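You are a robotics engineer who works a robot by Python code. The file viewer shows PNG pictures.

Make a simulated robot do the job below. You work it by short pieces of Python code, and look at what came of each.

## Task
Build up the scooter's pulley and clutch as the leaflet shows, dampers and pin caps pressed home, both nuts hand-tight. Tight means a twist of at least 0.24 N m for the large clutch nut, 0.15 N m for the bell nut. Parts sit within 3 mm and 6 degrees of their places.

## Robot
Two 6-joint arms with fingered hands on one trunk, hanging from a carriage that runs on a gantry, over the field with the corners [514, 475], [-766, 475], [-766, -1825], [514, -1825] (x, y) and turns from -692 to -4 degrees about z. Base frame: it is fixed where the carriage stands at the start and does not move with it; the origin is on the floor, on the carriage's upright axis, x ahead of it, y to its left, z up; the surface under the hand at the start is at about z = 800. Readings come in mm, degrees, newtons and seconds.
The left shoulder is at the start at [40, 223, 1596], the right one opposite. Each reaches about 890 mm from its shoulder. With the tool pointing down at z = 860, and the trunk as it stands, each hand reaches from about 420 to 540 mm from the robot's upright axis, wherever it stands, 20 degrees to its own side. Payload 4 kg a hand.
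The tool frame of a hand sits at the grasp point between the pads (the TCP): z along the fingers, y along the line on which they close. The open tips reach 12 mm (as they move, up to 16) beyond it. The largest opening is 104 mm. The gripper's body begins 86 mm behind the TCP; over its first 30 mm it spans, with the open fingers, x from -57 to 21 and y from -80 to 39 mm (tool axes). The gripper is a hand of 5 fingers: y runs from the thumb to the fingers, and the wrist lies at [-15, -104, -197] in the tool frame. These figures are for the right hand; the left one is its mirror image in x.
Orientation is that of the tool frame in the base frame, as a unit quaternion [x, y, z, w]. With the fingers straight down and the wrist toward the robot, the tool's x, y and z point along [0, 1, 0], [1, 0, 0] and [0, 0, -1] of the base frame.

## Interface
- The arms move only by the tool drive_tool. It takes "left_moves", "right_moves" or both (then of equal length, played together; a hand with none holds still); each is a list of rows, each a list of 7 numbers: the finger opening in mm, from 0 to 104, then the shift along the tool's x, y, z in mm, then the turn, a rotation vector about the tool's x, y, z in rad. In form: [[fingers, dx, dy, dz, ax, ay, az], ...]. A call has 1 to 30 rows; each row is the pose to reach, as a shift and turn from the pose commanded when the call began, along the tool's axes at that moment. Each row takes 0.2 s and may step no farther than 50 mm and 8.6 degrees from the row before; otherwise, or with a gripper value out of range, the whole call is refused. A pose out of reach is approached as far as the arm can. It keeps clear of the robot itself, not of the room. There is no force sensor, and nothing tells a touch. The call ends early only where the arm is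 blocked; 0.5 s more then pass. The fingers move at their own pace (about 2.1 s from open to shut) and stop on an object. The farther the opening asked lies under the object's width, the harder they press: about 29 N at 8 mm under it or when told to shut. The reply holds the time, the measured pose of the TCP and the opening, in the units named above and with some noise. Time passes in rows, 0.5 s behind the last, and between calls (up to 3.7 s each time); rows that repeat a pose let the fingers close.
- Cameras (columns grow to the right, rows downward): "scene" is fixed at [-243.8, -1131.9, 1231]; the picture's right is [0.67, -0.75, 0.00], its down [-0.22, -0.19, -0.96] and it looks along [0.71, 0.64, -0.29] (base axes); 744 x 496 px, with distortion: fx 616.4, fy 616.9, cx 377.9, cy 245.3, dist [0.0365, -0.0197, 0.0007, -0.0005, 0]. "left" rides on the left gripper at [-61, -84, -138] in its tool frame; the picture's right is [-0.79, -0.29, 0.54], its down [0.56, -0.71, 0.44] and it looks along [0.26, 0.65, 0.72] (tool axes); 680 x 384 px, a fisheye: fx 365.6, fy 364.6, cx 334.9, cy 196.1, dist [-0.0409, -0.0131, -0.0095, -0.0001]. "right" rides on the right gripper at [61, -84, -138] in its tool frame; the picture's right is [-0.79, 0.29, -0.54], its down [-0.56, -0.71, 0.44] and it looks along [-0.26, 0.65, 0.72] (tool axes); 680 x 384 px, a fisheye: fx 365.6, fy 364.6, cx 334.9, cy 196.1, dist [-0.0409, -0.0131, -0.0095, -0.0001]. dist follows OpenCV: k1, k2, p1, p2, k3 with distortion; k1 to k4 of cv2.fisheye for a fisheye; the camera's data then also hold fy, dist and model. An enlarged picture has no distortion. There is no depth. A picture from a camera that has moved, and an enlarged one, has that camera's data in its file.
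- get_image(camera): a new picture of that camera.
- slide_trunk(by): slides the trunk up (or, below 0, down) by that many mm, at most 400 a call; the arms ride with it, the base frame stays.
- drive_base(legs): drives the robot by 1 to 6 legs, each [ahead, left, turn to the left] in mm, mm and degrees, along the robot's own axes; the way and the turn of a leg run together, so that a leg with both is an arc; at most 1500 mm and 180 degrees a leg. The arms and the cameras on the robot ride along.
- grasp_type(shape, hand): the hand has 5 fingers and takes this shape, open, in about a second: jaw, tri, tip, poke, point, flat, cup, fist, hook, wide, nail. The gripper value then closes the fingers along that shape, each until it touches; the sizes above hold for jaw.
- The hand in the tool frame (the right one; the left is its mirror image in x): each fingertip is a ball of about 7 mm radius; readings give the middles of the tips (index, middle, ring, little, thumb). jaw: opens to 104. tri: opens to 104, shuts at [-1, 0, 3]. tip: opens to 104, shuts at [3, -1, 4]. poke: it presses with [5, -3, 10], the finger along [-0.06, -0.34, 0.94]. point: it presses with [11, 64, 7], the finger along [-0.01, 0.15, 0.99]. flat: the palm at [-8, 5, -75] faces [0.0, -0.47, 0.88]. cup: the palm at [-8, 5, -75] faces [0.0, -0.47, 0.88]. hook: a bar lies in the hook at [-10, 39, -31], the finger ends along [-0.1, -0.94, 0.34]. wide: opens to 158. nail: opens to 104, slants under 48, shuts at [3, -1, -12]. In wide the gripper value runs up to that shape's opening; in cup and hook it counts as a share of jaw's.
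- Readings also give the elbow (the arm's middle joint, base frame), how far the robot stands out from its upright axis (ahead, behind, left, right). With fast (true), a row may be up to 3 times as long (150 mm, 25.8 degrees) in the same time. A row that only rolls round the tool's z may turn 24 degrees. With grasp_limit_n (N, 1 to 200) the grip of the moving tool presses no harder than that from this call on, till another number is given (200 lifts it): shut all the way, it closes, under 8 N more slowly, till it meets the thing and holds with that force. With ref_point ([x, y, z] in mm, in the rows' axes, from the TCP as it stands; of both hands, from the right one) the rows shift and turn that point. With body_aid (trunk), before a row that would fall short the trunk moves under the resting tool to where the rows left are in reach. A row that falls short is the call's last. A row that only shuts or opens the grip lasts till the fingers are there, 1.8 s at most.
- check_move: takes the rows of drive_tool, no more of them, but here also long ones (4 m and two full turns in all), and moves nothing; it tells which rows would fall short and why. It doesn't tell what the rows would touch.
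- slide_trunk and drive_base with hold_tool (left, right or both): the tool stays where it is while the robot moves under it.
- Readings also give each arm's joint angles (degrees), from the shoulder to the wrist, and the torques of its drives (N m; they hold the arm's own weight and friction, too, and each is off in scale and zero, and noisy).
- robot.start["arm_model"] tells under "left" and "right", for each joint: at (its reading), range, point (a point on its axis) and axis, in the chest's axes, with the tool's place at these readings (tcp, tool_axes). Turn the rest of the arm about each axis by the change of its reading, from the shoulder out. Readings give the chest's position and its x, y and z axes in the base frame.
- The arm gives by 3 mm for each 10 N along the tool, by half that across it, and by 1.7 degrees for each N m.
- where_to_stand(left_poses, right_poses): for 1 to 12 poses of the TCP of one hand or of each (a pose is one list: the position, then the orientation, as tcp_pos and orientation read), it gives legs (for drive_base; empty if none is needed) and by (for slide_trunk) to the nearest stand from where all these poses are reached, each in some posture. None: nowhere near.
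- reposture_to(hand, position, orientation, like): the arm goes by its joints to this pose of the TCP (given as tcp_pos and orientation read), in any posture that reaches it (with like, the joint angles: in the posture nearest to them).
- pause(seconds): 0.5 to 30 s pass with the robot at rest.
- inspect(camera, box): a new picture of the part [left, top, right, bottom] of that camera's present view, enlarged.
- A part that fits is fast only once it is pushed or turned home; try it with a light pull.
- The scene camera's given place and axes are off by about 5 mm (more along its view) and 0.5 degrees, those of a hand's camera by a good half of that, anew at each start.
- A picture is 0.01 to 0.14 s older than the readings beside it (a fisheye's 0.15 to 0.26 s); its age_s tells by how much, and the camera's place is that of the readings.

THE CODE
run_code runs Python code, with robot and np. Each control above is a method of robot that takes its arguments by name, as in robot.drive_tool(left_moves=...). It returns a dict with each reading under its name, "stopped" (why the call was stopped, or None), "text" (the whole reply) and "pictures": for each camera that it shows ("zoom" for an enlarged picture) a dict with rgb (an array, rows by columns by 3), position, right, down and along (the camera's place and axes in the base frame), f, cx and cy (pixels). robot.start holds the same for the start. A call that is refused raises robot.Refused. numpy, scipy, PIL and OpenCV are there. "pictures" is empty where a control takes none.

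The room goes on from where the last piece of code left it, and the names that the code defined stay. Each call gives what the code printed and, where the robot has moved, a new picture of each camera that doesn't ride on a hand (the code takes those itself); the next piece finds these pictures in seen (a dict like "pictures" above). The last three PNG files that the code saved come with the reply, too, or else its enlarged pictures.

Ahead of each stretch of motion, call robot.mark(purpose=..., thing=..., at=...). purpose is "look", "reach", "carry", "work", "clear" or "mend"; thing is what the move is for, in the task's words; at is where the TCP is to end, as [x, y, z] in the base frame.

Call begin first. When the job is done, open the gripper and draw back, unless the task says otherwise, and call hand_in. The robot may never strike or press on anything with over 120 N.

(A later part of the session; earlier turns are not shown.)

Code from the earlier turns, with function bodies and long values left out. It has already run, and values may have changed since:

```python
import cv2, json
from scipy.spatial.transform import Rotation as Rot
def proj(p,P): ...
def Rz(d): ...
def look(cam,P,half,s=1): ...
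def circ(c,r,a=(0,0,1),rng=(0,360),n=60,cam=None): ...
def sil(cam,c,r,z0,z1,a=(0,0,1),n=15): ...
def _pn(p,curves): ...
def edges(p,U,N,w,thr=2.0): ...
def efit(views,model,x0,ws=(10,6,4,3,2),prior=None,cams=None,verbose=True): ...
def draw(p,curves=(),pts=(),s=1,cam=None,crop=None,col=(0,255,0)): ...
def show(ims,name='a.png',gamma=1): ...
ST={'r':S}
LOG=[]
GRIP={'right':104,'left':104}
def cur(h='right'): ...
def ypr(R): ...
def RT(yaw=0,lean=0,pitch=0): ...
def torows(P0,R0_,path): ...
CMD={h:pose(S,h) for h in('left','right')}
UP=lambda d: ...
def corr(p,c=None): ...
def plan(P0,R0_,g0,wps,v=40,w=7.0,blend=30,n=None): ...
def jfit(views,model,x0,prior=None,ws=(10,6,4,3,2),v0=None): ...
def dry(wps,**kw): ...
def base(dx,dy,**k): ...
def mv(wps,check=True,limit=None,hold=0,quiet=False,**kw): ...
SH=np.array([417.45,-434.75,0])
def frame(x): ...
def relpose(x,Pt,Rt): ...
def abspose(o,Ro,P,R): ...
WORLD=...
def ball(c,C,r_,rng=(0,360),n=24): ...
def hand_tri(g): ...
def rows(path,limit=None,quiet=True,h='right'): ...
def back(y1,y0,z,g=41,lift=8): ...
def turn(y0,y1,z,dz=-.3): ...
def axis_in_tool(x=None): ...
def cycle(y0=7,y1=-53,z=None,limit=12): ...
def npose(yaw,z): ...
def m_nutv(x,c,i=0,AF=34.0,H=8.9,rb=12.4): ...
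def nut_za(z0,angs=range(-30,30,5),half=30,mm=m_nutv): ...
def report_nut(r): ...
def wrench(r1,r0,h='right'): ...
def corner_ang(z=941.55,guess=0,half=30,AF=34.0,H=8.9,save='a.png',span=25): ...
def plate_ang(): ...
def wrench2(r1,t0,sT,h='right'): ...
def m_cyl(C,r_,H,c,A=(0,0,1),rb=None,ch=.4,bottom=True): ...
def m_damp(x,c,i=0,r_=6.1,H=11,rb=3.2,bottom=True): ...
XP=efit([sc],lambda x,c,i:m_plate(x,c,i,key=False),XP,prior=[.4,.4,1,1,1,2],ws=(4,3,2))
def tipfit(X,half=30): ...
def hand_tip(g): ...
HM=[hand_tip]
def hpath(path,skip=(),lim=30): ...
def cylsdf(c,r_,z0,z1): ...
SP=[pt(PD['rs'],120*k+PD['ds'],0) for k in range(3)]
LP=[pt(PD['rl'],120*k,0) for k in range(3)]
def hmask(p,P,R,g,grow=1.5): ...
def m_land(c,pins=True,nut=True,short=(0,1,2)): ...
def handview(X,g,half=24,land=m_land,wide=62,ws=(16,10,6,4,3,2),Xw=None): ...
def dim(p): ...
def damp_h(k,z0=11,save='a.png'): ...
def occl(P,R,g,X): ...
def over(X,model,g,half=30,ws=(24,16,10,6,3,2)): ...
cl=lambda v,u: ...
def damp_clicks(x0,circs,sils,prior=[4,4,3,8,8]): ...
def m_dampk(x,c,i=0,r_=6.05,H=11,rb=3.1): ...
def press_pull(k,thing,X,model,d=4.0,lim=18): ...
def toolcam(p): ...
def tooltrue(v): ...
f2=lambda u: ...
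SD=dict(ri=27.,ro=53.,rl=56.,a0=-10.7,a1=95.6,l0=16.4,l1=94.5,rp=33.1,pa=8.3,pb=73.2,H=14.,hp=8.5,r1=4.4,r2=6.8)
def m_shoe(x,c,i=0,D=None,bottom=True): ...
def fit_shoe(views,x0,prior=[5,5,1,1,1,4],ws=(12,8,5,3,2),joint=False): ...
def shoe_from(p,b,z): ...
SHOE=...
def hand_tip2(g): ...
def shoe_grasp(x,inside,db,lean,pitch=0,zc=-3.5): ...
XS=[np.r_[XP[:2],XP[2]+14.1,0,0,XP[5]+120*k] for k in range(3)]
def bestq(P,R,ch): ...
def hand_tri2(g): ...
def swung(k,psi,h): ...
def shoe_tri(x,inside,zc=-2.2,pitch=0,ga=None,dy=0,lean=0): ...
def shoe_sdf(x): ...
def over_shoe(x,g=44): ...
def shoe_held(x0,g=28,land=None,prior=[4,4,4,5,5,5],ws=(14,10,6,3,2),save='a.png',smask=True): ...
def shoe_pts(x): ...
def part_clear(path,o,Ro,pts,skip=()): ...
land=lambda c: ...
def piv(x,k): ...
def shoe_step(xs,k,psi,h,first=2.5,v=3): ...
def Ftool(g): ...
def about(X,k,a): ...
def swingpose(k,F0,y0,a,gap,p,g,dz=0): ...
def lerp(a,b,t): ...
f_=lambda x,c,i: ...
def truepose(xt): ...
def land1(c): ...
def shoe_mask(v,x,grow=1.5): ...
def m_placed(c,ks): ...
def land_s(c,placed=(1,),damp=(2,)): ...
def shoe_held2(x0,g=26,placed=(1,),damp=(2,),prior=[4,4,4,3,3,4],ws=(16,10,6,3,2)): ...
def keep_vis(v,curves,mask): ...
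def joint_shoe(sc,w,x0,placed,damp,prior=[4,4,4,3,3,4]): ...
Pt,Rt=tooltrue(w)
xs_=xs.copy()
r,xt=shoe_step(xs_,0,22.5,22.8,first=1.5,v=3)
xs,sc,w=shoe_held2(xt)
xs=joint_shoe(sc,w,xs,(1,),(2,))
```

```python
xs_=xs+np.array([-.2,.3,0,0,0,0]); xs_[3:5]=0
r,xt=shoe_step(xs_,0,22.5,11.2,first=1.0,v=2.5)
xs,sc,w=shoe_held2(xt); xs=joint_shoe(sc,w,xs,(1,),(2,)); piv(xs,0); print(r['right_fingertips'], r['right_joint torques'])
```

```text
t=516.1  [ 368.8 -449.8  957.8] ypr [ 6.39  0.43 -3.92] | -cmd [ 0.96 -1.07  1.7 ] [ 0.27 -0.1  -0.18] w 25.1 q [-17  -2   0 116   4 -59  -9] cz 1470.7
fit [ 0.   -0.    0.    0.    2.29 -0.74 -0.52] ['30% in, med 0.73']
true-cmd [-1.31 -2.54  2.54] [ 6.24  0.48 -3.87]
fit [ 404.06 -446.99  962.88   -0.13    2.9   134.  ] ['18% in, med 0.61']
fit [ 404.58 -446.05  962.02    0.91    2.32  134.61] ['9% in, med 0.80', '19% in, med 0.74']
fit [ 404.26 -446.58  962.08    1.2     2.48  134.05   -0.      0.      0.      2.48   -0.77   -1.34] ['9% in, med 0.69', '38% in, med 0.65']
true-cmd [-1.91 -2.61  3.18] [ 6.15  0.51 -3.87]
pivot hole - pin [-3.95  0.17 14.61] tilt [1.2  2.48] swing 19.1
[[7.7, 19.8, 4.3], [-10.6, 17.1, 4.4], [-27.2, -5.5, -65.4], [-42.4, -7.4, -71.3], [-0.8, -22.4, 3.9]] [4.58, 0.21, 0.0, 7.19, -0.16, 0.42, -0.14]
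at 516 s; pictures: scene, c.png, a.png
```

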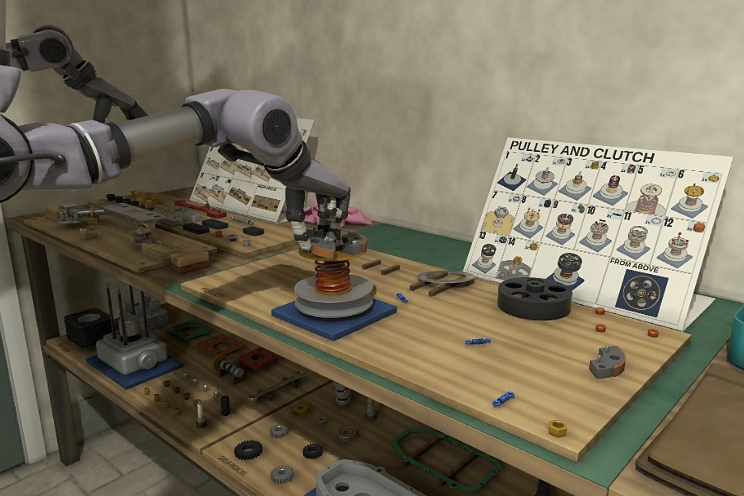

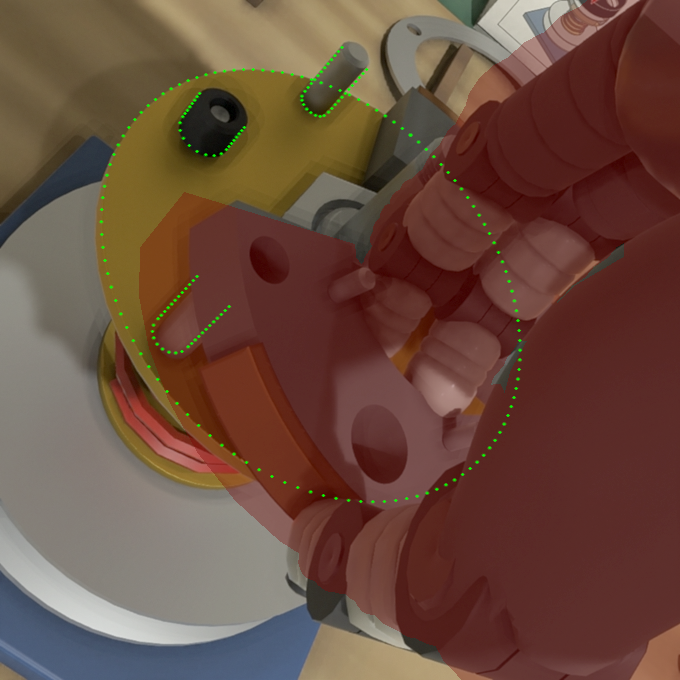

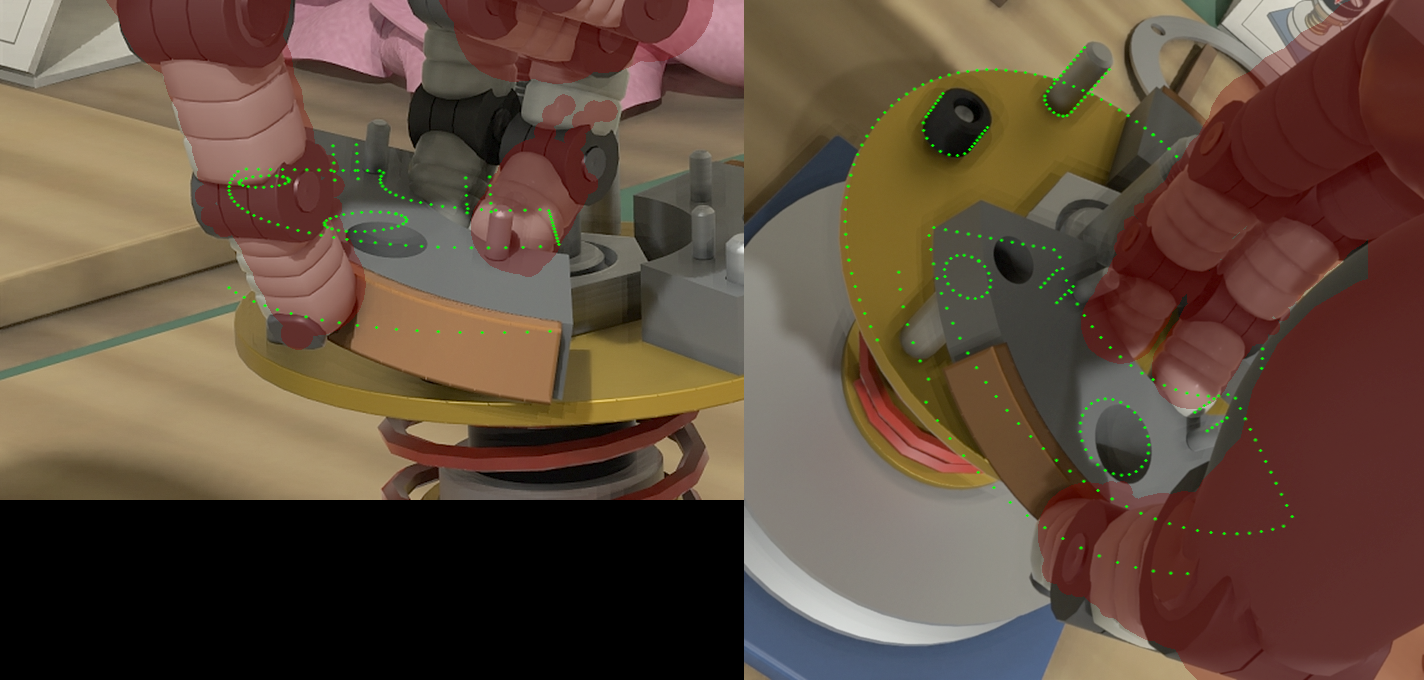

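```python
def tilted(x,axis,ang,about_):
    C,A,pt=frame(x); Rp=np.c_[pt(1,0)-C,pt(1,90)-C,A]; Rr=Rot.from_rotvec(np.array(axis)/np.linalg.norm(axis)*np.radians(ang)).as_matrix()
    return abspose(np.zeros(3),np.eye(3),about_+Rr@(C-about_),Rr@Rp)
Pc,Rc=CMD['right']
starts=[tilted(xt+[0,-1.5,2,0,0,0],Rz(yw)@[1,0,0],an,Pc+[0,-3,0]) for an in(10,14,18) for yw in(6,25,40)]
D_=dict(SD,ref=starts[4]); f_=lambda x,c,i:m_shoe(x,c,i,D_)
best=None
for s0 in starts:
    x=efit([sc,w],f_,s0,prior=[4,4,4,6,6,5],ws=(20,12,8,5,3,2),verbose=False); q=[]
    for i,v in enumerate((sc,w)):
        U,N=_pn(corr(v),f_(x,corr(v),i)); E,ok=edges(v,U,N,2); q.append(np.mean(ok&(abs(((U-E)*N).sum(1))<1)))
    print(x,np.round(q,2))
    if best is None or sum(q)>best[0]: best=(sum(q),x)
xs=joint_shoe(sc,w,best[1],(1,),(2,)); piv(xs,0)
```

```text
[ 406.39 -451.38  959.9     0.3   -12.73  131.35] [0.45 0.38]
[ 406.39 -451.34  959.82    0.42  -12.75  131.38] [0.46 0.38]
[ 406.4  -451.33  959.75    0.5   -12.72  131.36] [0.48 0.36]
[ 406.39 -451.36  959.92    0.29  -12.77  131.37] [0.45 0.38]
[ 406.38 -451.3   959.75    0.53  -12.76  131.42] [0.49 0.34]
[ 406.38 -451.29  959.72    0.57  -12.76  131.43] [0.49 0.34]
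[ 406.39 -451.35  959.94    0.26  -12.79  131.39] [0.46 0.39]
[ 406.38 -451.29  959.73    0.56  -12.77  131.43] [0.49 0.34]
[ 406.38 -451.27  959.69    0.62  -12.78  131.46] [0.49 0.31]
fit [ 406.57 -451.04  959.84    0.22  -12.54  131.44   -0.      0.      0.      1.95   -0.76   -0.07] ['48% in, med 0.32', '57% in, med 0.46']
true-cmd [-1.08 -2.42  2.09] [ 6.11  0.53 -3.93]
pivot hole - pin [ 0.16 -0.05 21.11] tilt [  0.22 -12.54] swing 21.7
at 516 s; pictures: a.png
```

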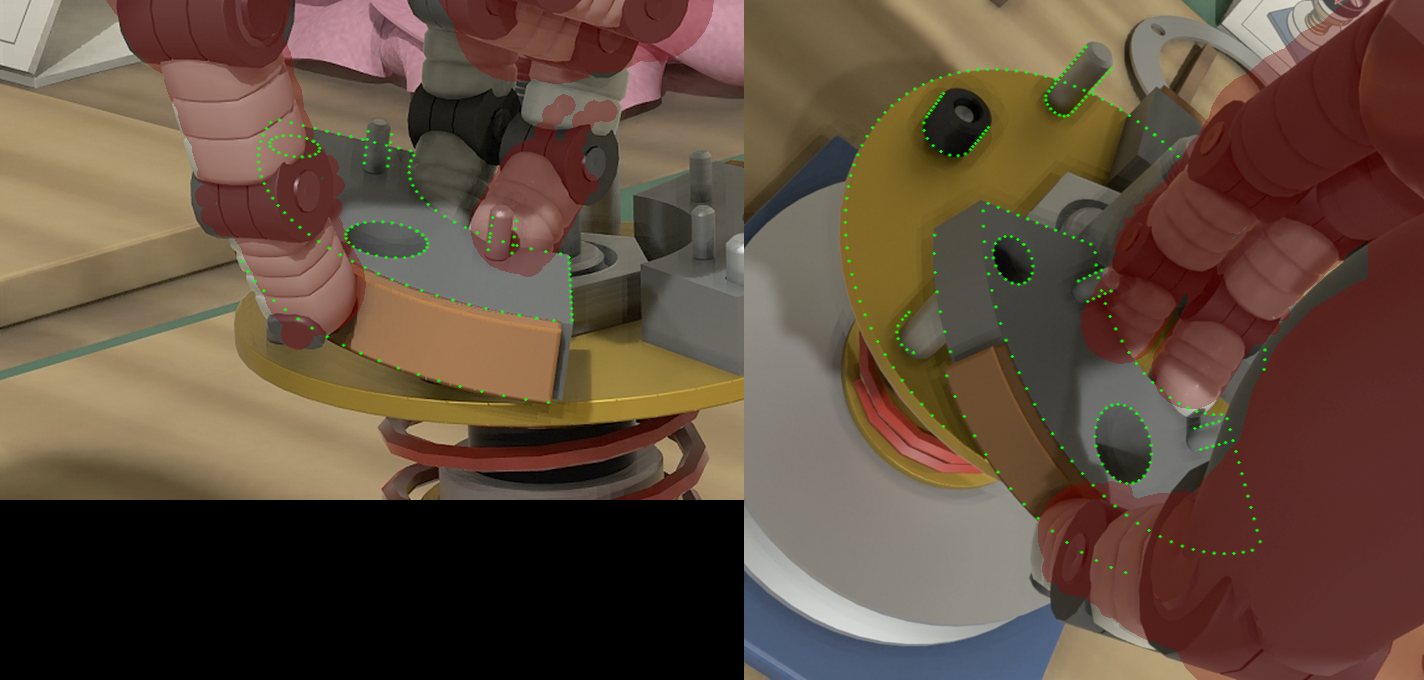

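```python
for L in LOG[-4:]: print(L['clock'],L['right_joint torques'],np.array(L['right_fingertips'])[[0,1,4]].ravel())
Pt,Rt=tooltrue(w); ot,Rot_=relpose(xs,Pt,Rt); print(ot)
for psi in(21,23,25): print(psi,ypr(truepose(swung(0,psi,11))[1]),hpath([(*truepose(swung(0,psi,h)),25) for h in(22,16,10.9)],lim=14))
print('now',hpath([(Pt,Rt,25)],lim=14))
C,A,pt=frame(xs)
for t in np.array(ST['r']['right_fingertips'])[[0,1,4]]:
    q=Pt+Rt@np.r_[t[:2],1.2]-C; u=pt(1,0)-C; v=pt(1,90)-C; print('r',np.hypot(q@u,q@v),'ang',np.degrees(np.arctan2(q@v,q@u)),'z',q@A)
z1=look('scene',LP[0]+UP(20),22); z2=look('right',LP[0]+UP(20),26); z3=look('right',SH+UP(965),26)
show([z1['rgb'],z2['rgb'],z3['rgb']],'a.png',.6)
```

```text
510.5 [5.97, 0.68, -0.13, 9.04, -0.89, 0.97, -0.1] [  7.7  19.8   4.3 -10.6  17.1   4.4  -0.8 -22.4   3.9]
512.5 [6.33, 1.7, 0.1, 8.97, -0.81, 1.06, -0.05] [  7.7  19.8   4.3 -10.6  17.1   4.4  -0.8 -22.4   3.9]
513.9 [5.67, 0.2, -0.01, 9.04, -0.91, 0.97, -0.09] [  7.7  19.8   4.3 -10.6  17.1   4.4  -0.8 -22.4   3.9]
516.1 [4.58, 0.21, 0.0, 7.19, -0.16, 0.42, -0.14] [  7.7  19.8   4.3 -10.6  17.1   4.4  -0.8 -22.4   3.9]
[-4.14 39.62  1.03]
21 [  7.51 -11.78  -2.75] {'thread': 13.1, 'spindle': 1.2, 'plate': 8.5, 'cnut': 10.1, 'dp0': 5.1}
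23 [  5.51 -11.78  -2.75] {'thread': 13.8, 'spindle': 1.5, 'plate': 8.1, 'cnut': 11.0, 'dp0': 4.7}
25 [  3.51 -11.78  -2.75] {'spindle': 1.8, 'plate': 7.6, 'cnut': 11.7, 'dp0': 4.3}
now {'spindle': 2.4, 'plate': 11.3, 'cnut': 12.7, 'dp0': 8.2}
r 22.82098608202183 ang 24.929624543805403 z -3.527851432618492
r 23.43026071743307 ang 71.10045963700026 z 0.07471317313406733
r 61.99566461625225 ang 52.36978611045014 z -3.81611783685415
at 516 s; pictures: none, as the robot has not moved
```

```python
show([z1,z2],'d.png',.6); show([z3,look('scene',np.array([385,-452,950.]),25)],'e.png',.6)
```

```text
at 516 s; pictures: d.png, e.png
```

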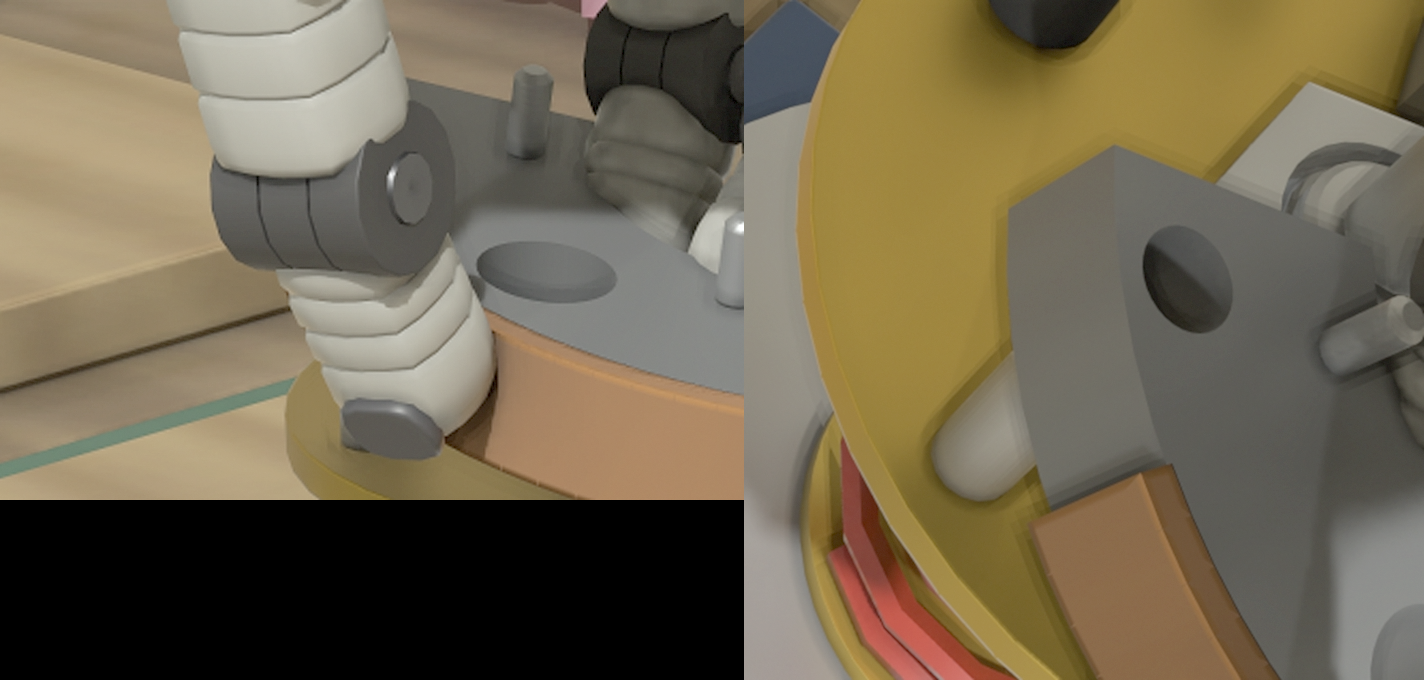

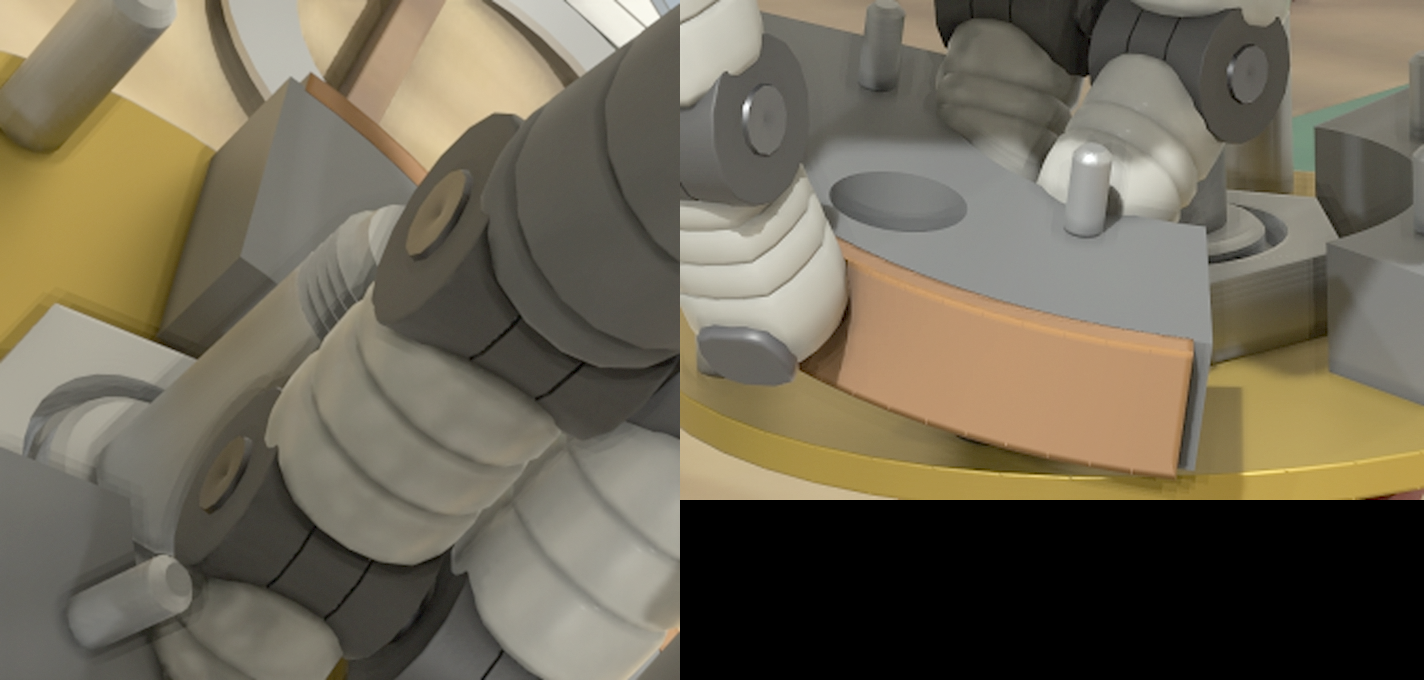

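```python
robot.mark(purpose='mend',thing='second shoe',at=[float(v) for v in CMD['right'][0]+[0,2,4]])
def rock(P,R,X,rv,d):
    Rr=Rot.from_rotvec(np.radians(rv)).as_matrix(); return X+Rr@(P-X)+np.array(d,float),Rr@R
X=LP[0]+UP(21.1); Pc,Rc=CMD['right']
P1,R1=rock(Pc,Rc,X,[-6.5,0,0],[0,-.5,.6]); print(P1-Pc,ypr(R1))
r=mv([(P1,R1,0,2)],w=1.6,hold=1); print(r['right_joint torques'])
x0=tilted(xs,[-1,0,0],6.5,X)
xs,sc,w=shoe_held2(x0,prior=[4,4,4,6,6,5],ws=(22,14,10,6,3,2)); xs=joint_shoe(sc,w,xs,(1,),(2,)); piv(xs,0)
```

```text
[ 0.   -0.    4.57] [ 6.97 -6.29 -3.02]
t=517.8  [ 367.6 -447.3  960.7] ypr [ 6.74 -6.03 -3.06] | -cmd [-0.24  1.43  0.04] [ 0.27 -0.01 -0.22] w 25.1 q [-16  -8   0 116  -5 -59 -13] cz 1470.7
[5.67, -0.7, -0.34, 8.91, -0.93, 0.92, -0.06]
fit [ 0.   -0.    0.    0.    0.94  1.01 -0.69] ['46% in, med 0.41']
true-cmd [-2.25 -0.97  0.38] [ 6.53 -6.07 -2.97]
fit [ 404.77 -447.84  963.35   -0.25   -2.32  132.73] ['42% in, med 0.38']
fit [ 404.68 -448.75  963.25    0.17   -0.42  131.43] ['24% in, med 0.85', '58% in, med 0.42']
fit [ 405.55 -449.02  963.1     0.26   -0.54  131.61   -0.     -0.     -0.      1.64    0.53   -0.44] ['49% in, med 0.25', '53% in, med 0.46']
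true-cmd [-1.73 -1.2   0.72] [ 6.59 -6.1  -2.84]
pivot hole - pin [-0.97 -0.16 16.87] tilt [ 0.26 -0.54] swing 21.5
at 518 s; pictures: scene, c.png, a.png
```

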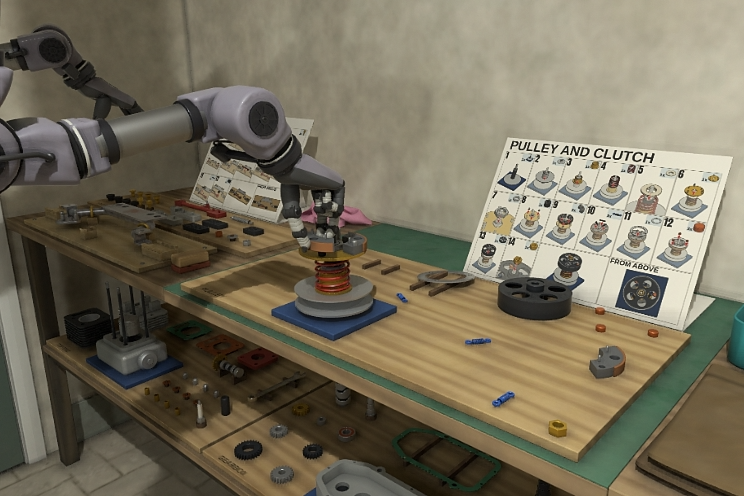

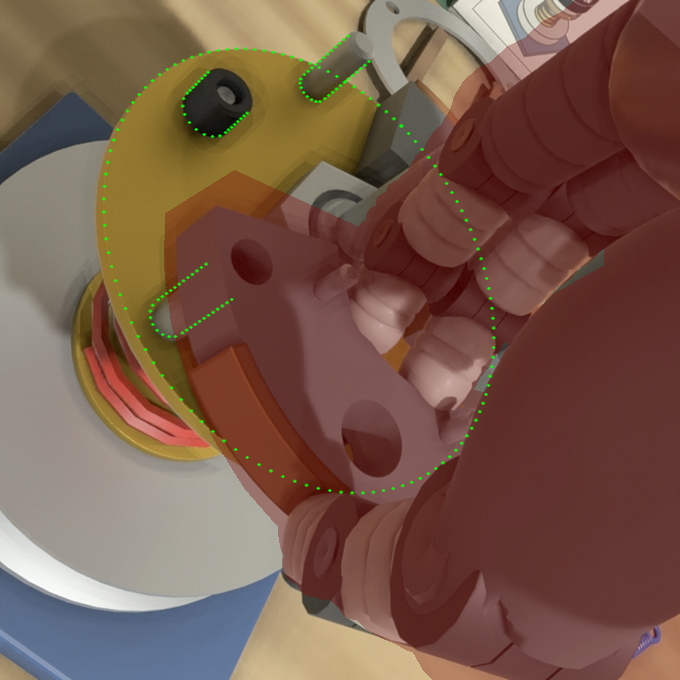

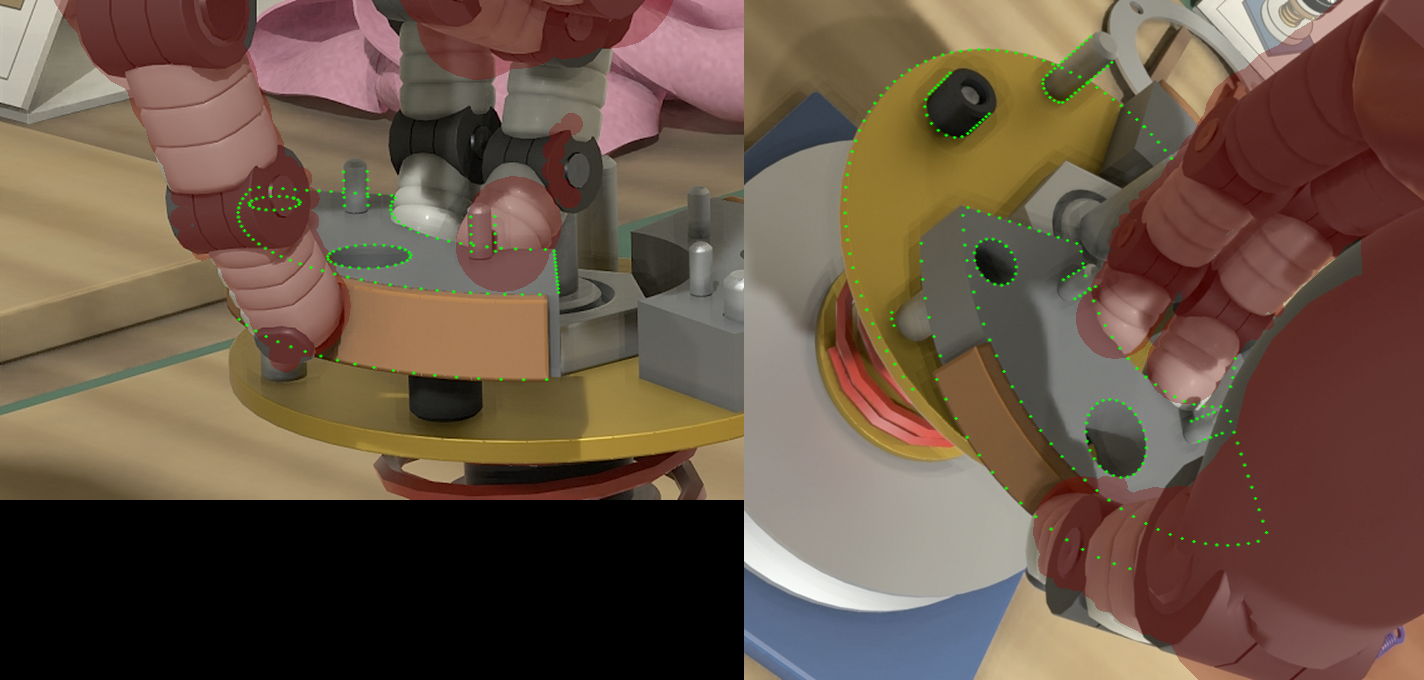

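```python
Pt,Rt=tooltrue(w); xs[:2]+=[.7,.15]; Pt=Pt+[.7,.15,0]; ot,Rot_=relpose(xs,Pt,Rt); et=Pt-CMD['right'][0]
Pl,Rl=Pt+UP(-5.8),Rt; xl=swung(0,21.5,11.0); print('landed',hpath([(Pl,Rl,25)],lim=14))
def Ttool(g): return np.array([0,-g/2-7.3,.7])
T0=Pl+Rl@np.array([-.8,-22.4,.7]); C,A,pt=frame(xl); print('thumb r',np.hypot(*(T0-C)[:2]),np.degrees(np.arctan2(*(T0-C)[1::-1]))%360-xl[5],T0[2]-C[2])
y0=ypr(Rl)[0]; nout=(T0-C)*[1,1,0]; nout/=np.linalg.norm(nout)
def sw2(a,gap,p,ln,g,dz=0,dyaw=0):
    R=RT(y0+a*dyaw,ln,p); F=about(T0+gap*nout,0,a)+UP(dz); return F-R@Ttool(g),R,g
for s in [(0,0,-3,-6,26,0),(0,6,-3,-6,33,0),(0,6,-10,-6,33,0),(0,5,-18,-5,33,0),(0,3,-26,-4,33,-1),(6,1.5,-32,-3,33,-2),(12,1.5,-35,-2,33,-2),(17,1.5,-36,0,33,-2),(21.5,1.5,-37,0,33,-2),(23.5,1.5,-37,0,33,-2)]:
  for dyaw in(0,):
    P,R,g=sw2(*s,dyaw); H=HM[0](g); X=H[:,:3]@R.T+P
    xq=swung(0,21.5-s[0],11); d=shoe_sdf(xq)(X)-H[:,3]; th=H[:,1]<0
    print(s,np.round(P,1),hpath([(P,R,g)],lim=12),'shoe: thumb',round(d[th].min(),1),'fingers',round(d[~th].min(),1), bestq(P,R,np.array(ST['r']['chest position']))[0])
```

```text
landed {'thread': 13.6, 'spindle': 0.7, 'plate': 8.6, 'cnut': 10.4, 'dp0': 5.2}
thumb r 61.93187437428241 52.51836597538852 -3.8443480220577158
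(0, 0, -3, -6, 26, 0) [ 364.8 -450.8  955.6] {'spindle': 2.3, 'plate': 7.8, 'cnut': 11.9, 'dp0': 4.6} shoe: thumb -1.7 fingers -3.7 16
(0, 6, -3, -6, 33, 0) [ 362.3 -450.8  955.8] {'spindle': 2.4, 'plate': 8.6, 'cnut': 11.2, 'dp0': 5.3} shoe: thumb 4.3 fingers -2.9 16
(0, 6, -10, -6, 33, 0) [ 361.9 -450.9  958.7] {'spindle': 7.1, 'dp0': 10.5} shoe: thumb 4.3 fingers -2.4 17
(0, 5, -18, -5, 33, 0) [ 362.  -450.9  961.9] {'spindle': 11.2} shoe: thumb 3.3 fingers 1.1 18
(0, 3, -26, -4, 33, -1) [ 362.7 -451.   963.9] {} shoe: thumb 1.3 fingers 3.3 13
(6, 1.5, -32, -3, 33, -2) [ 367.2 -454.1  965.1] {} shoe: thumb -0.2 fingers 4.2 5
(12, 1.5, -35, -2, 33, -2) [ 371.2 -456.9  966.1] {} shoe: thumb -0.2 fingers 5.7 2
(17, 1.5, -36, 0, 33, -2) [ 375.  -458.8  966.4] {} shoe: thumb -0.2 fingers 6.6 1
(21.5, 1.5, -37, 0, 33, -2) [ 378.5 -460.1  966.7] {'plate': 11.6, 'dp0': 10.0} shoe: thumb -0.2 fingers 7.9 0
(23.5, 1.5, -37, 0, 33, -2) [ 380.2 -460.6  966.7] {'spindle': 11.4, 'plate': 10.8, 'dp0': 9.0} shoe: thumb -0.2 fingers 7.4 0
at 518 s; pictures: none, as the robot has not moved
```

```python
ch=np.array(ST['r']['chest position'])
def sw2(a,gap,p,ln,g,dz=0,dy=0):
    R=RT(y0+dy,ln,p); F=about(T0+gap*nout,0,a)+UP(dz); return F-R@Ttool(g),R,g
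for p in(-26,-30,-33):
  for ln in(-12,-6,0):
    o=[]
    for dy in(-15,0,15):
        P,R,g=sw2(23,1.5,p,ln,33,-2,dy); H=HM[0](g); X=H[:,:3]@R.T+P; d=shoe_sdf(swung(0,0,11))(X)-H[:,3]; th=H[:,1]<0
        o.append((dy,min(hpath([(P,R,g)],lim=99).values()),round(float(d[~th].min()),1),bestq(P,R,ch)[0]))
    print(p,ln,o)
```

```text
-26 -12 [(-15, 9.2, 2.5, 10), (0, 0.7, 3.7, 10), (15, 1.5, 3.3, 16)]
-26 -6 [(-15, 9.2, 2.5, 9), (0, 2.0, 3.9, 13), (15, 2.1, 3.0, 19)]
-26 0 [(-15, 9.2, 2.6, 10), (0, 3.5, 4.1, 15), (15, 2.6, 2.7, 20)]
-30 -12 [(-15, 9.2, 3.1, 7), (0, 4.3, 4.4, 3), (15, 4.7, 4.6, 11)]
-30 -6 [(-15, 9.2, 3.3, 3), (0, 5.8, 4.7, 7), (15, 5.2, 4.1, 13)]
-30 0 [(-15, 9.2, 3.6, 1), (0, 7.4, 5.0, 9), (15, 5.8, 3.7, 15)]
-33 -12 [(-15, 9.2, 4.1, 7), (0, 7.3, 5.3, -3), (15, 6.9, 6.0, 7)]
-33 -6 [(-15, 9.2, 4.4, 2), (0, 8.5, 5.7, 3), (15, 7.5, 5.4, 10)]
-33 0 [(-15, 9.2, 4.7, -1), (0, 9.2, 6.1, 5), (15, 8.2, 4.8, 11)]
at 518 s; pictures: none, as the robot has not moved
```

```python
Pc,Rc=CMD['right']; robot.mark(purpose='carry',thing='second shoe',at=[float(v) for v in Pc+UP(-5.8)])
r=mv([(Pc+[.3,0,-5.8],Rc,0,2)],hold=1); print(r['right_joint torques'])
xs,sc,w=shoe_held2(xl,prior=[4,4,4,6,6,5],ws=(22,14,10,6,3,2)); xs=joint_shoe(sc,w,xs,(1,),(2,)); piv(xs,0)
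```

```text
t=519.1  [ 368.9 -447.6  955.5] ypr [ 6.74 -5.95 -2.98] | -cmd [0.76 1.13 0.64] [ 0.34  0.08 -0.22] w 25.1 q [-16  -7   0 115  -5 -58 -12] cz 1470.7
[6.07, -0.07, 0.02, 8.79, -0.99, 1.01, -0.12]
fit [ 0.    0.    0.    0.    1.57 -0.86 -0.82] ['42% in, med 0.26']
true-cmd [-1.43 -0.9   1.68] [ 6.58 -5.98 -3.06]
fit [ 405.71 -448.4   958.39    0.53   -1.48  131.8 ] ['59% in, med 0.28']
fit [ 406.47 -449.05  957.69   -0.03   -1.16  131.33] ['34% in, med 0.65', '48% in, med 0.55']
fit [ 406.49 -448.65  957.43    0.18   -1.1   131.62    0.      0.      0.      1.     -0.67   -0.16] ['45% in, med 0.37', '64% in, med 0.41']
true-cmd [-1.08 -0.84  0.97] [ 6.5  -5.96 -3.19]
pivot hole - pin [-0.02  0.33 11.5 ] tilt [ 0.18 -1.1 ] swing 21.5
at 519 s; pictures: scene, c.png, a.png
```

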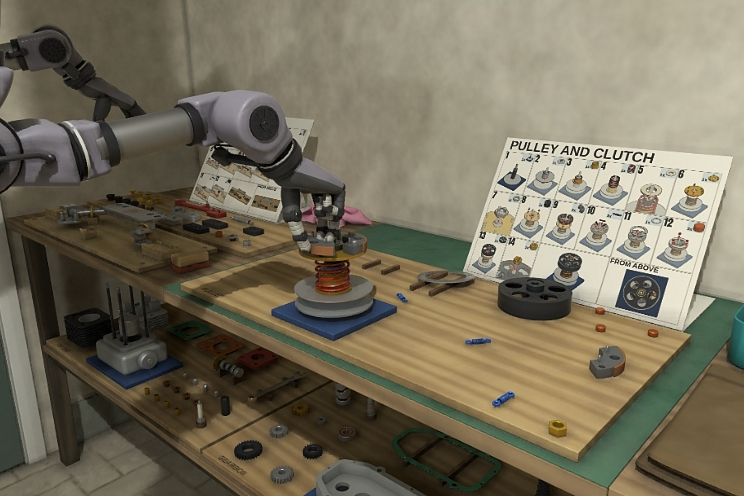

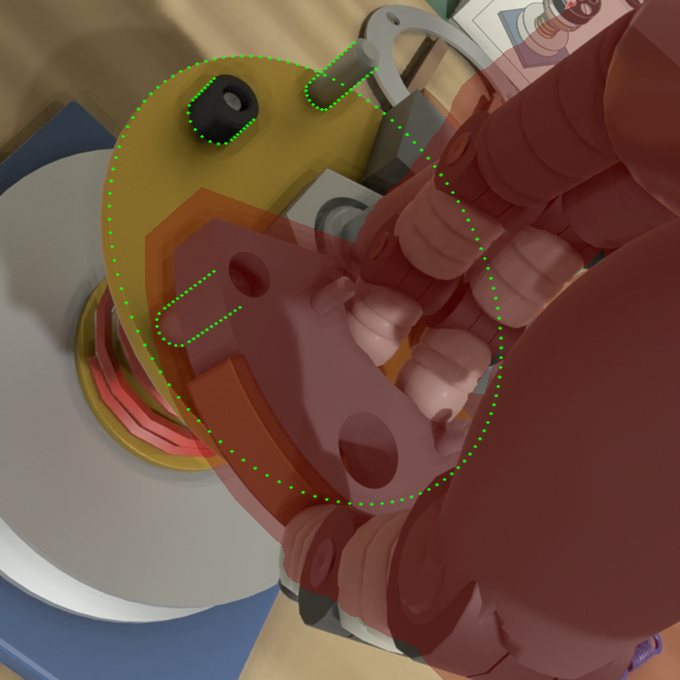

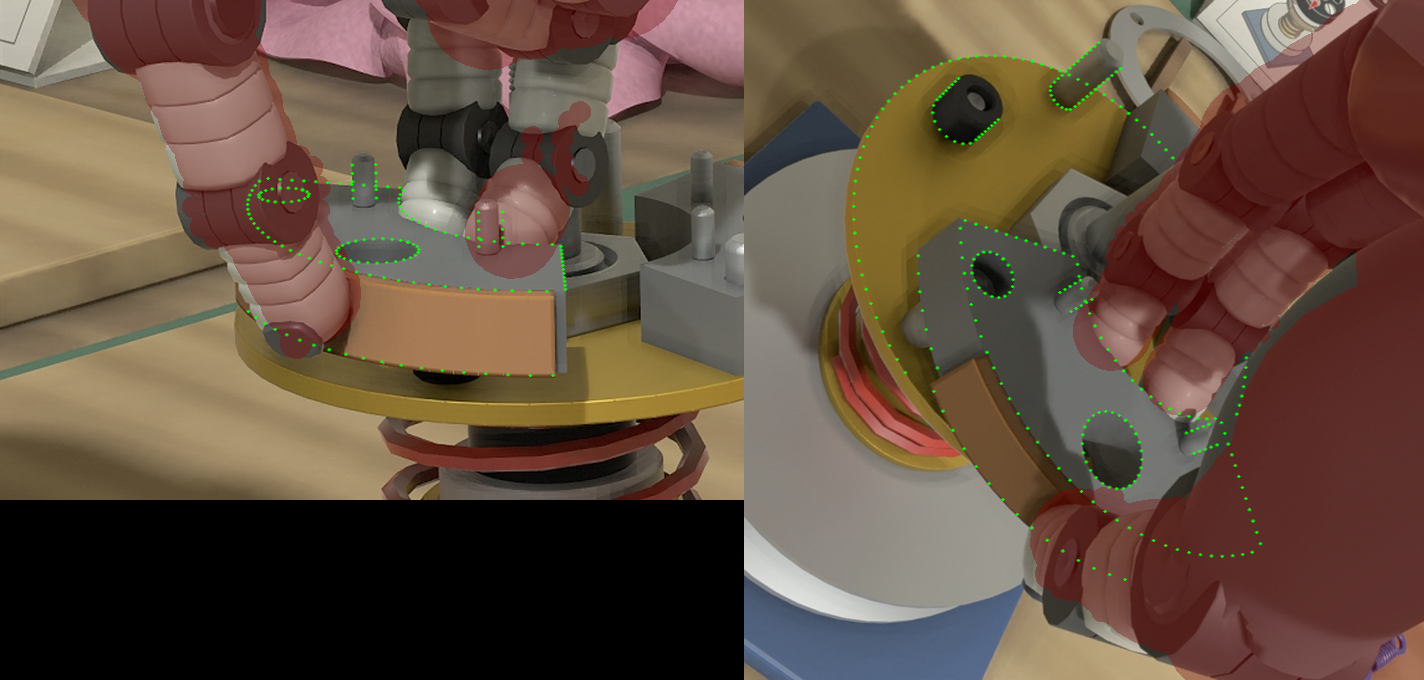

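```python
Pt,Rt=tooltrue(w); et=Pt-CMD['right'][0]; Pc,Rc=CMD['right']
T0=Pt+Rt@np.array([-.8,-22.4,.7]); C,A,pt=frame(xs); nout=(T0-C)*[1,1,0]; print('thumb r',np.linalg.norm(nout),T0[2]-C[2]); nout/=np.linalg.norm(nout); y0=ypr(Rc)[0]
seq=[(0,5.5,-3,-6.2,33,0,0),(0,5.5,-10,-6,33,0,0),(0,5,-18,-5,33,0,-1),(0,2.5,-24,-4,33,-1,-3),(7,1.5,-27,-3,33,-2,-6),(15,1.5,-28,-3,33,-2,-9),(22,1.5,-28,-3,33,-2,-10)]
W_=[sw2(*s) for s in seq]
path=[lerp((Pt,Rc,33),W_[0],.6),W_[0]]
for a_,b_,n_ in zip(W_[:-1],W_[1:],(2,2,2,2,2,3)): path+=[lerp(a_,b_,(i+1)/n_) for i in range(n_)]
path+=path[-1:]
print(hpath(path))
for s,(P,R,g) in zip(seq,W_):
    H=HM[0](g); X=H[:,:3]@R.T+P; d=shoe_sdf(swung(0,21.5-s[0],11))(X)-H[:,3]; th=H[:,1]<0; print(s,'thumb',round(d[th].min(),1),'fingers',round(d[~th].min(),1),bestq(P,R,ch)[0])
path=[(P-et,R,g) for P,R,g in path]
t=robot.check_move(right_moves=torows(Pc,Rc,path))['text']; print(t[:60])
if t.startswith('every'):
    robot.mark(purpose='work',thing='second shoe',at=[float(v) for v in path[-1][0]])
    r=rows(path,limit=6,quiet=False); print(r['right_fingertips'])
    a=look('scene',np.array([400,-445,945.]),50); b=look('right',np.array([395,-445,945.]),65)
    show([draw(a,m_shoe(XS[0],corr(a))),b['rgb']],'a.png',.8)
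```

```text
thumb r 61.674678516950806 -3.4555242467882863
{'spring': 18.4, 'thread': 13.0, 'spindle': 0.3, 'plate': 9.1, 'cnut': 9.2, 'dp0': 5.8, 'pins': 16.7, 's1': 17.3}
(0, 5.5, -3, -6.2, 33, 0, 0) thumb 3.6 fingers -2.5 16
(0, 5.5, -10, -6, 33, 0, 0) thumb 3.6 fingers -2.0 17
(0, 5, -18, -5, 33, 0, -1) thumb 3.1 fingers 1.1 18
(0, 2.5, -24, -4, 33, -1, -3) thumb 0.6 fingers 2.6 16
(7, 1.5, -27, -3, 33, -2, -6) thumb -0.4 fingers 2.3 10
(15, 1.5, -28, -3, 33, -2, -9) thumb -0.4 fingers 3.5 7
(22, 1.5, -28, -3, 33, -2, -10) thumb -0.4 fingers 1.9 7
every row is in reach
right fingertips at the last pose, as 
t=522.6  [ 383.5 -462.5  962.5] ypr [ -3.41  -2.74 -28.01] | -cmd [ 1.18 -0.2  -0.29] [ 0.23 -0.02 -0.26] w 34.3 q [-25  -6   0 107 -17 -18  10] cz 1470.7
[[8.1, 24.1, 3.8], [-10.5, 23.7, 3.9], [-25.8, -7.0, -55.9], [-41.8, -8.4, -61.8], [-0.1, -24.4, 2.8]]
at 523 s; pictures: scene, a.png
```

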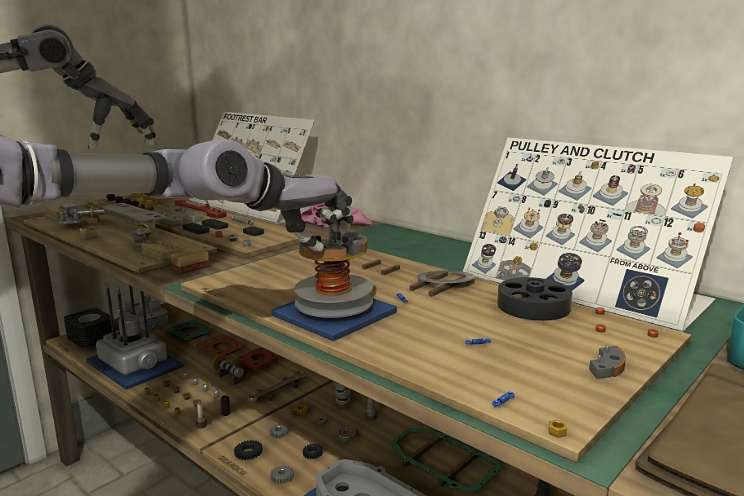

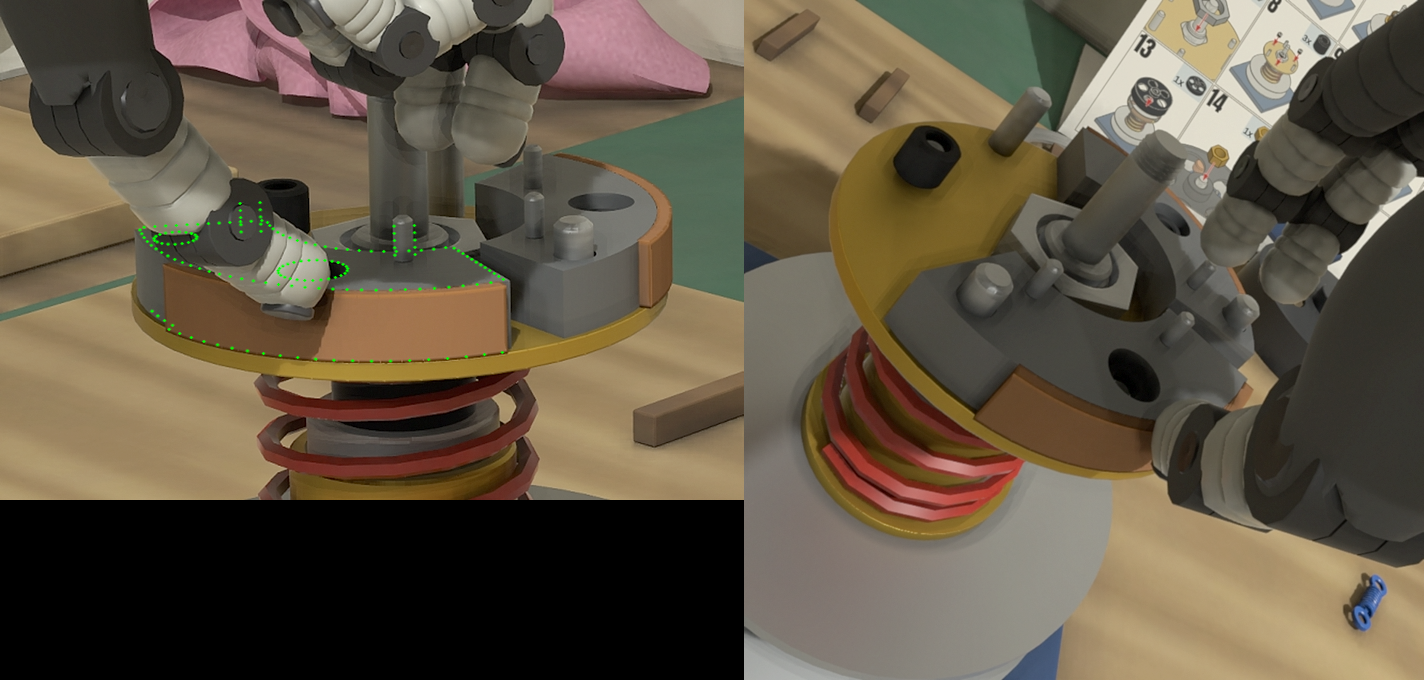

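```python
WORLD['s0']=shoe_sdf(XS[0])
x_=fit_shoe([a],XS[0],prior=[1,1,2,1,1,2]); print(x_-XS[0])
b0_=np.array(ST['r']['robot x, y, heading'][:2]); d=np.r_[np.array([65,-400])-b0_,0]
Pp,Rp=shoe_tri(SHOE[2],'t'); 
H=HM[0](44); X=H[:,:3]@Rp.T+Pp; dd=shoe_sdf(SHOE[2])(X)-H[:,3]; print('to shoe3: thumb',dd[H[:,1]<0].min(),'fingers',dd[H[:,1]>0].min())
Pc,Rc=CMD['right']; pre=Pp+UP(60)-d
wps=[(Pc+[-8,-12,20],RT(-8,-2,-24),36,20),(np.array([400,-570,985.]),RT(-45,0,-10),44),(pre,Rp,44)]
path=plan(Pc,Rc,GRIP['right'],wps); print(hpath(path),pre); dry(wps)
print(hpath([(pre+d*t,Rp,44) for t in np.linspace(0,1,20)]),hpath([(Pp+UP(h),Rp,44) for h in(20,10,0)],skip=('shoe3',)))
```

```text
fit [ 416.53 -434.26  947.07   -0.84    0.18  154.31] ['59% in, med 0.58']
[-0.66  0.55  0.36 -0.84  0.18  1.16]
to shoe3: thumb 7.358447003887273 fingers 7.67652721711614
{'spindle': 17.2, 'plate': 20.1, 'dp0': 16.6, 'pins': 22.1, 's1': 22.6, 's0': 8.5} [ 453.22 -657.6   887.85]
15 rows; ik err 0.0 q [-26.  -6.  63. -34. -71.  12.] [ 14.  10. 112. -18. -21.  87.] step 9.0 {'spindle': (16, 'tip'), 'sleeve': (32, 'tip'), 'hub': (38, 'tip'), 'plate': (4, 'tip')}
every row is in reach
{} {'board': 1.7, 'mat': 14.8}
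at 523 s; pictures: scene
```

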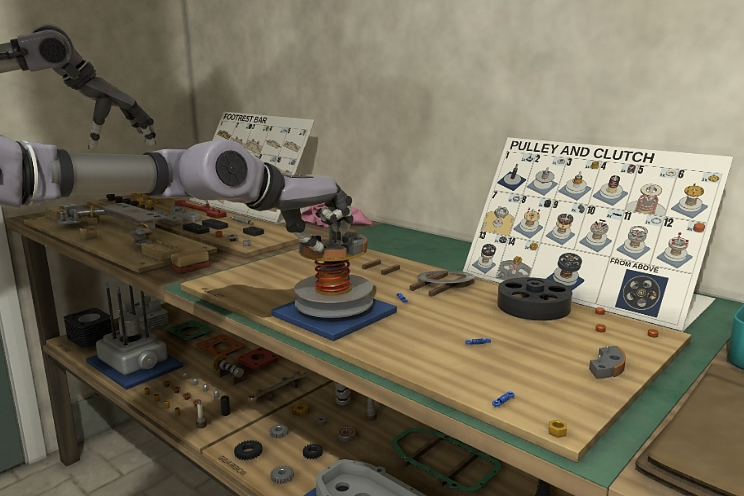

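```python
Pp,Rp=shoe_tri(SHOE[2],'t',ga=41); pre=Pp+UP(60)-d; wps[-1]=(pre,Rp,44)
robot.mark(purpose='clear',thing='second shoe',at=[float(v) for v in pre])
mv(wps,limit=16)
robot.mark(purpose='reach',thing='third shoe',at=[float(v) for v in Pp])
base(d[0],d[1])
mv([(Pp+UP(22),Rp,44,15)],hold=1)
Pt,Rt=over_shoe(SHOE[2],44)
```

```text
t=526.1  [ 450.1 -658.9  887.7] ypr [-84.16  -0.11   0.12] | -cmd [-0.85 -0.95 -0.15] [ 0.11  0.12 -0.02] w 43.8 q [ 15   9   0  61 -29 -73  90] cz 1470.7
base [ -25.4 -201.3   -0.6] -> [  65.2 -397.2   -0.5]
t=528.0  [ 539.9 -856.2  886.9] ypr [-84.04  -0.11   0.01] | -cmd [0. 0. 0.] [-0.    0.06  0.05] w 43.8 q [ 15   9   0  61 -29 -73  90] cz 1471.8
t=529.9  [ 539.9 -854.9  850.5] ypr [-84.04  -0.11   0.01] | -cmd [-1.45  1.75  0.65] [-0.01  0.11  0.09] w 43.8 q [ 17   8   0  50 -32 -66  95] cz 1471.8
Traceback (most recent call last):
  File "code210", line 28, in over_shoe
    D=dict(SD,ref=x); jfit([b0],lambda _,c,i:m_shoe(x,c,i,D),[0.],ws=(20,14,8,5,3,2)); Pt,Rt=tooltrue(b0); print('true-cmd',Pt-CMD['right'][0])
                      ~~~~^^^^^^^^^^^^^^^^^^^^^^^^^^^^^^^^^^^^^^^^^^^^^^^^^^^^^^^^^^^
  File "code27", line 8, in jfit
    x=efit(views,lambda x,c,i:model(x[:n],c,i),np.r_[x0,np.zeros(6) if v0 is None else v0],ws,pr,cams)
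  File "code8", line 77, in efit
    s=least_squares(f,x,x_scale='jac',max_nfev=15); x=s.x
  File "code8", line 74, in f
    c=gc(y,i); U=proj(c,np.vstack(model(y,c,i))); r=((U-E)*N).sum(1)[ok]; k=max(w/4,.7)
                                                      ~^~
ValueError: operands could not be broadcast together with shapes (169,2) (170,2)
at 530 s; pictures: scene, 1272_zoom.png, 1274_zoom.png
```

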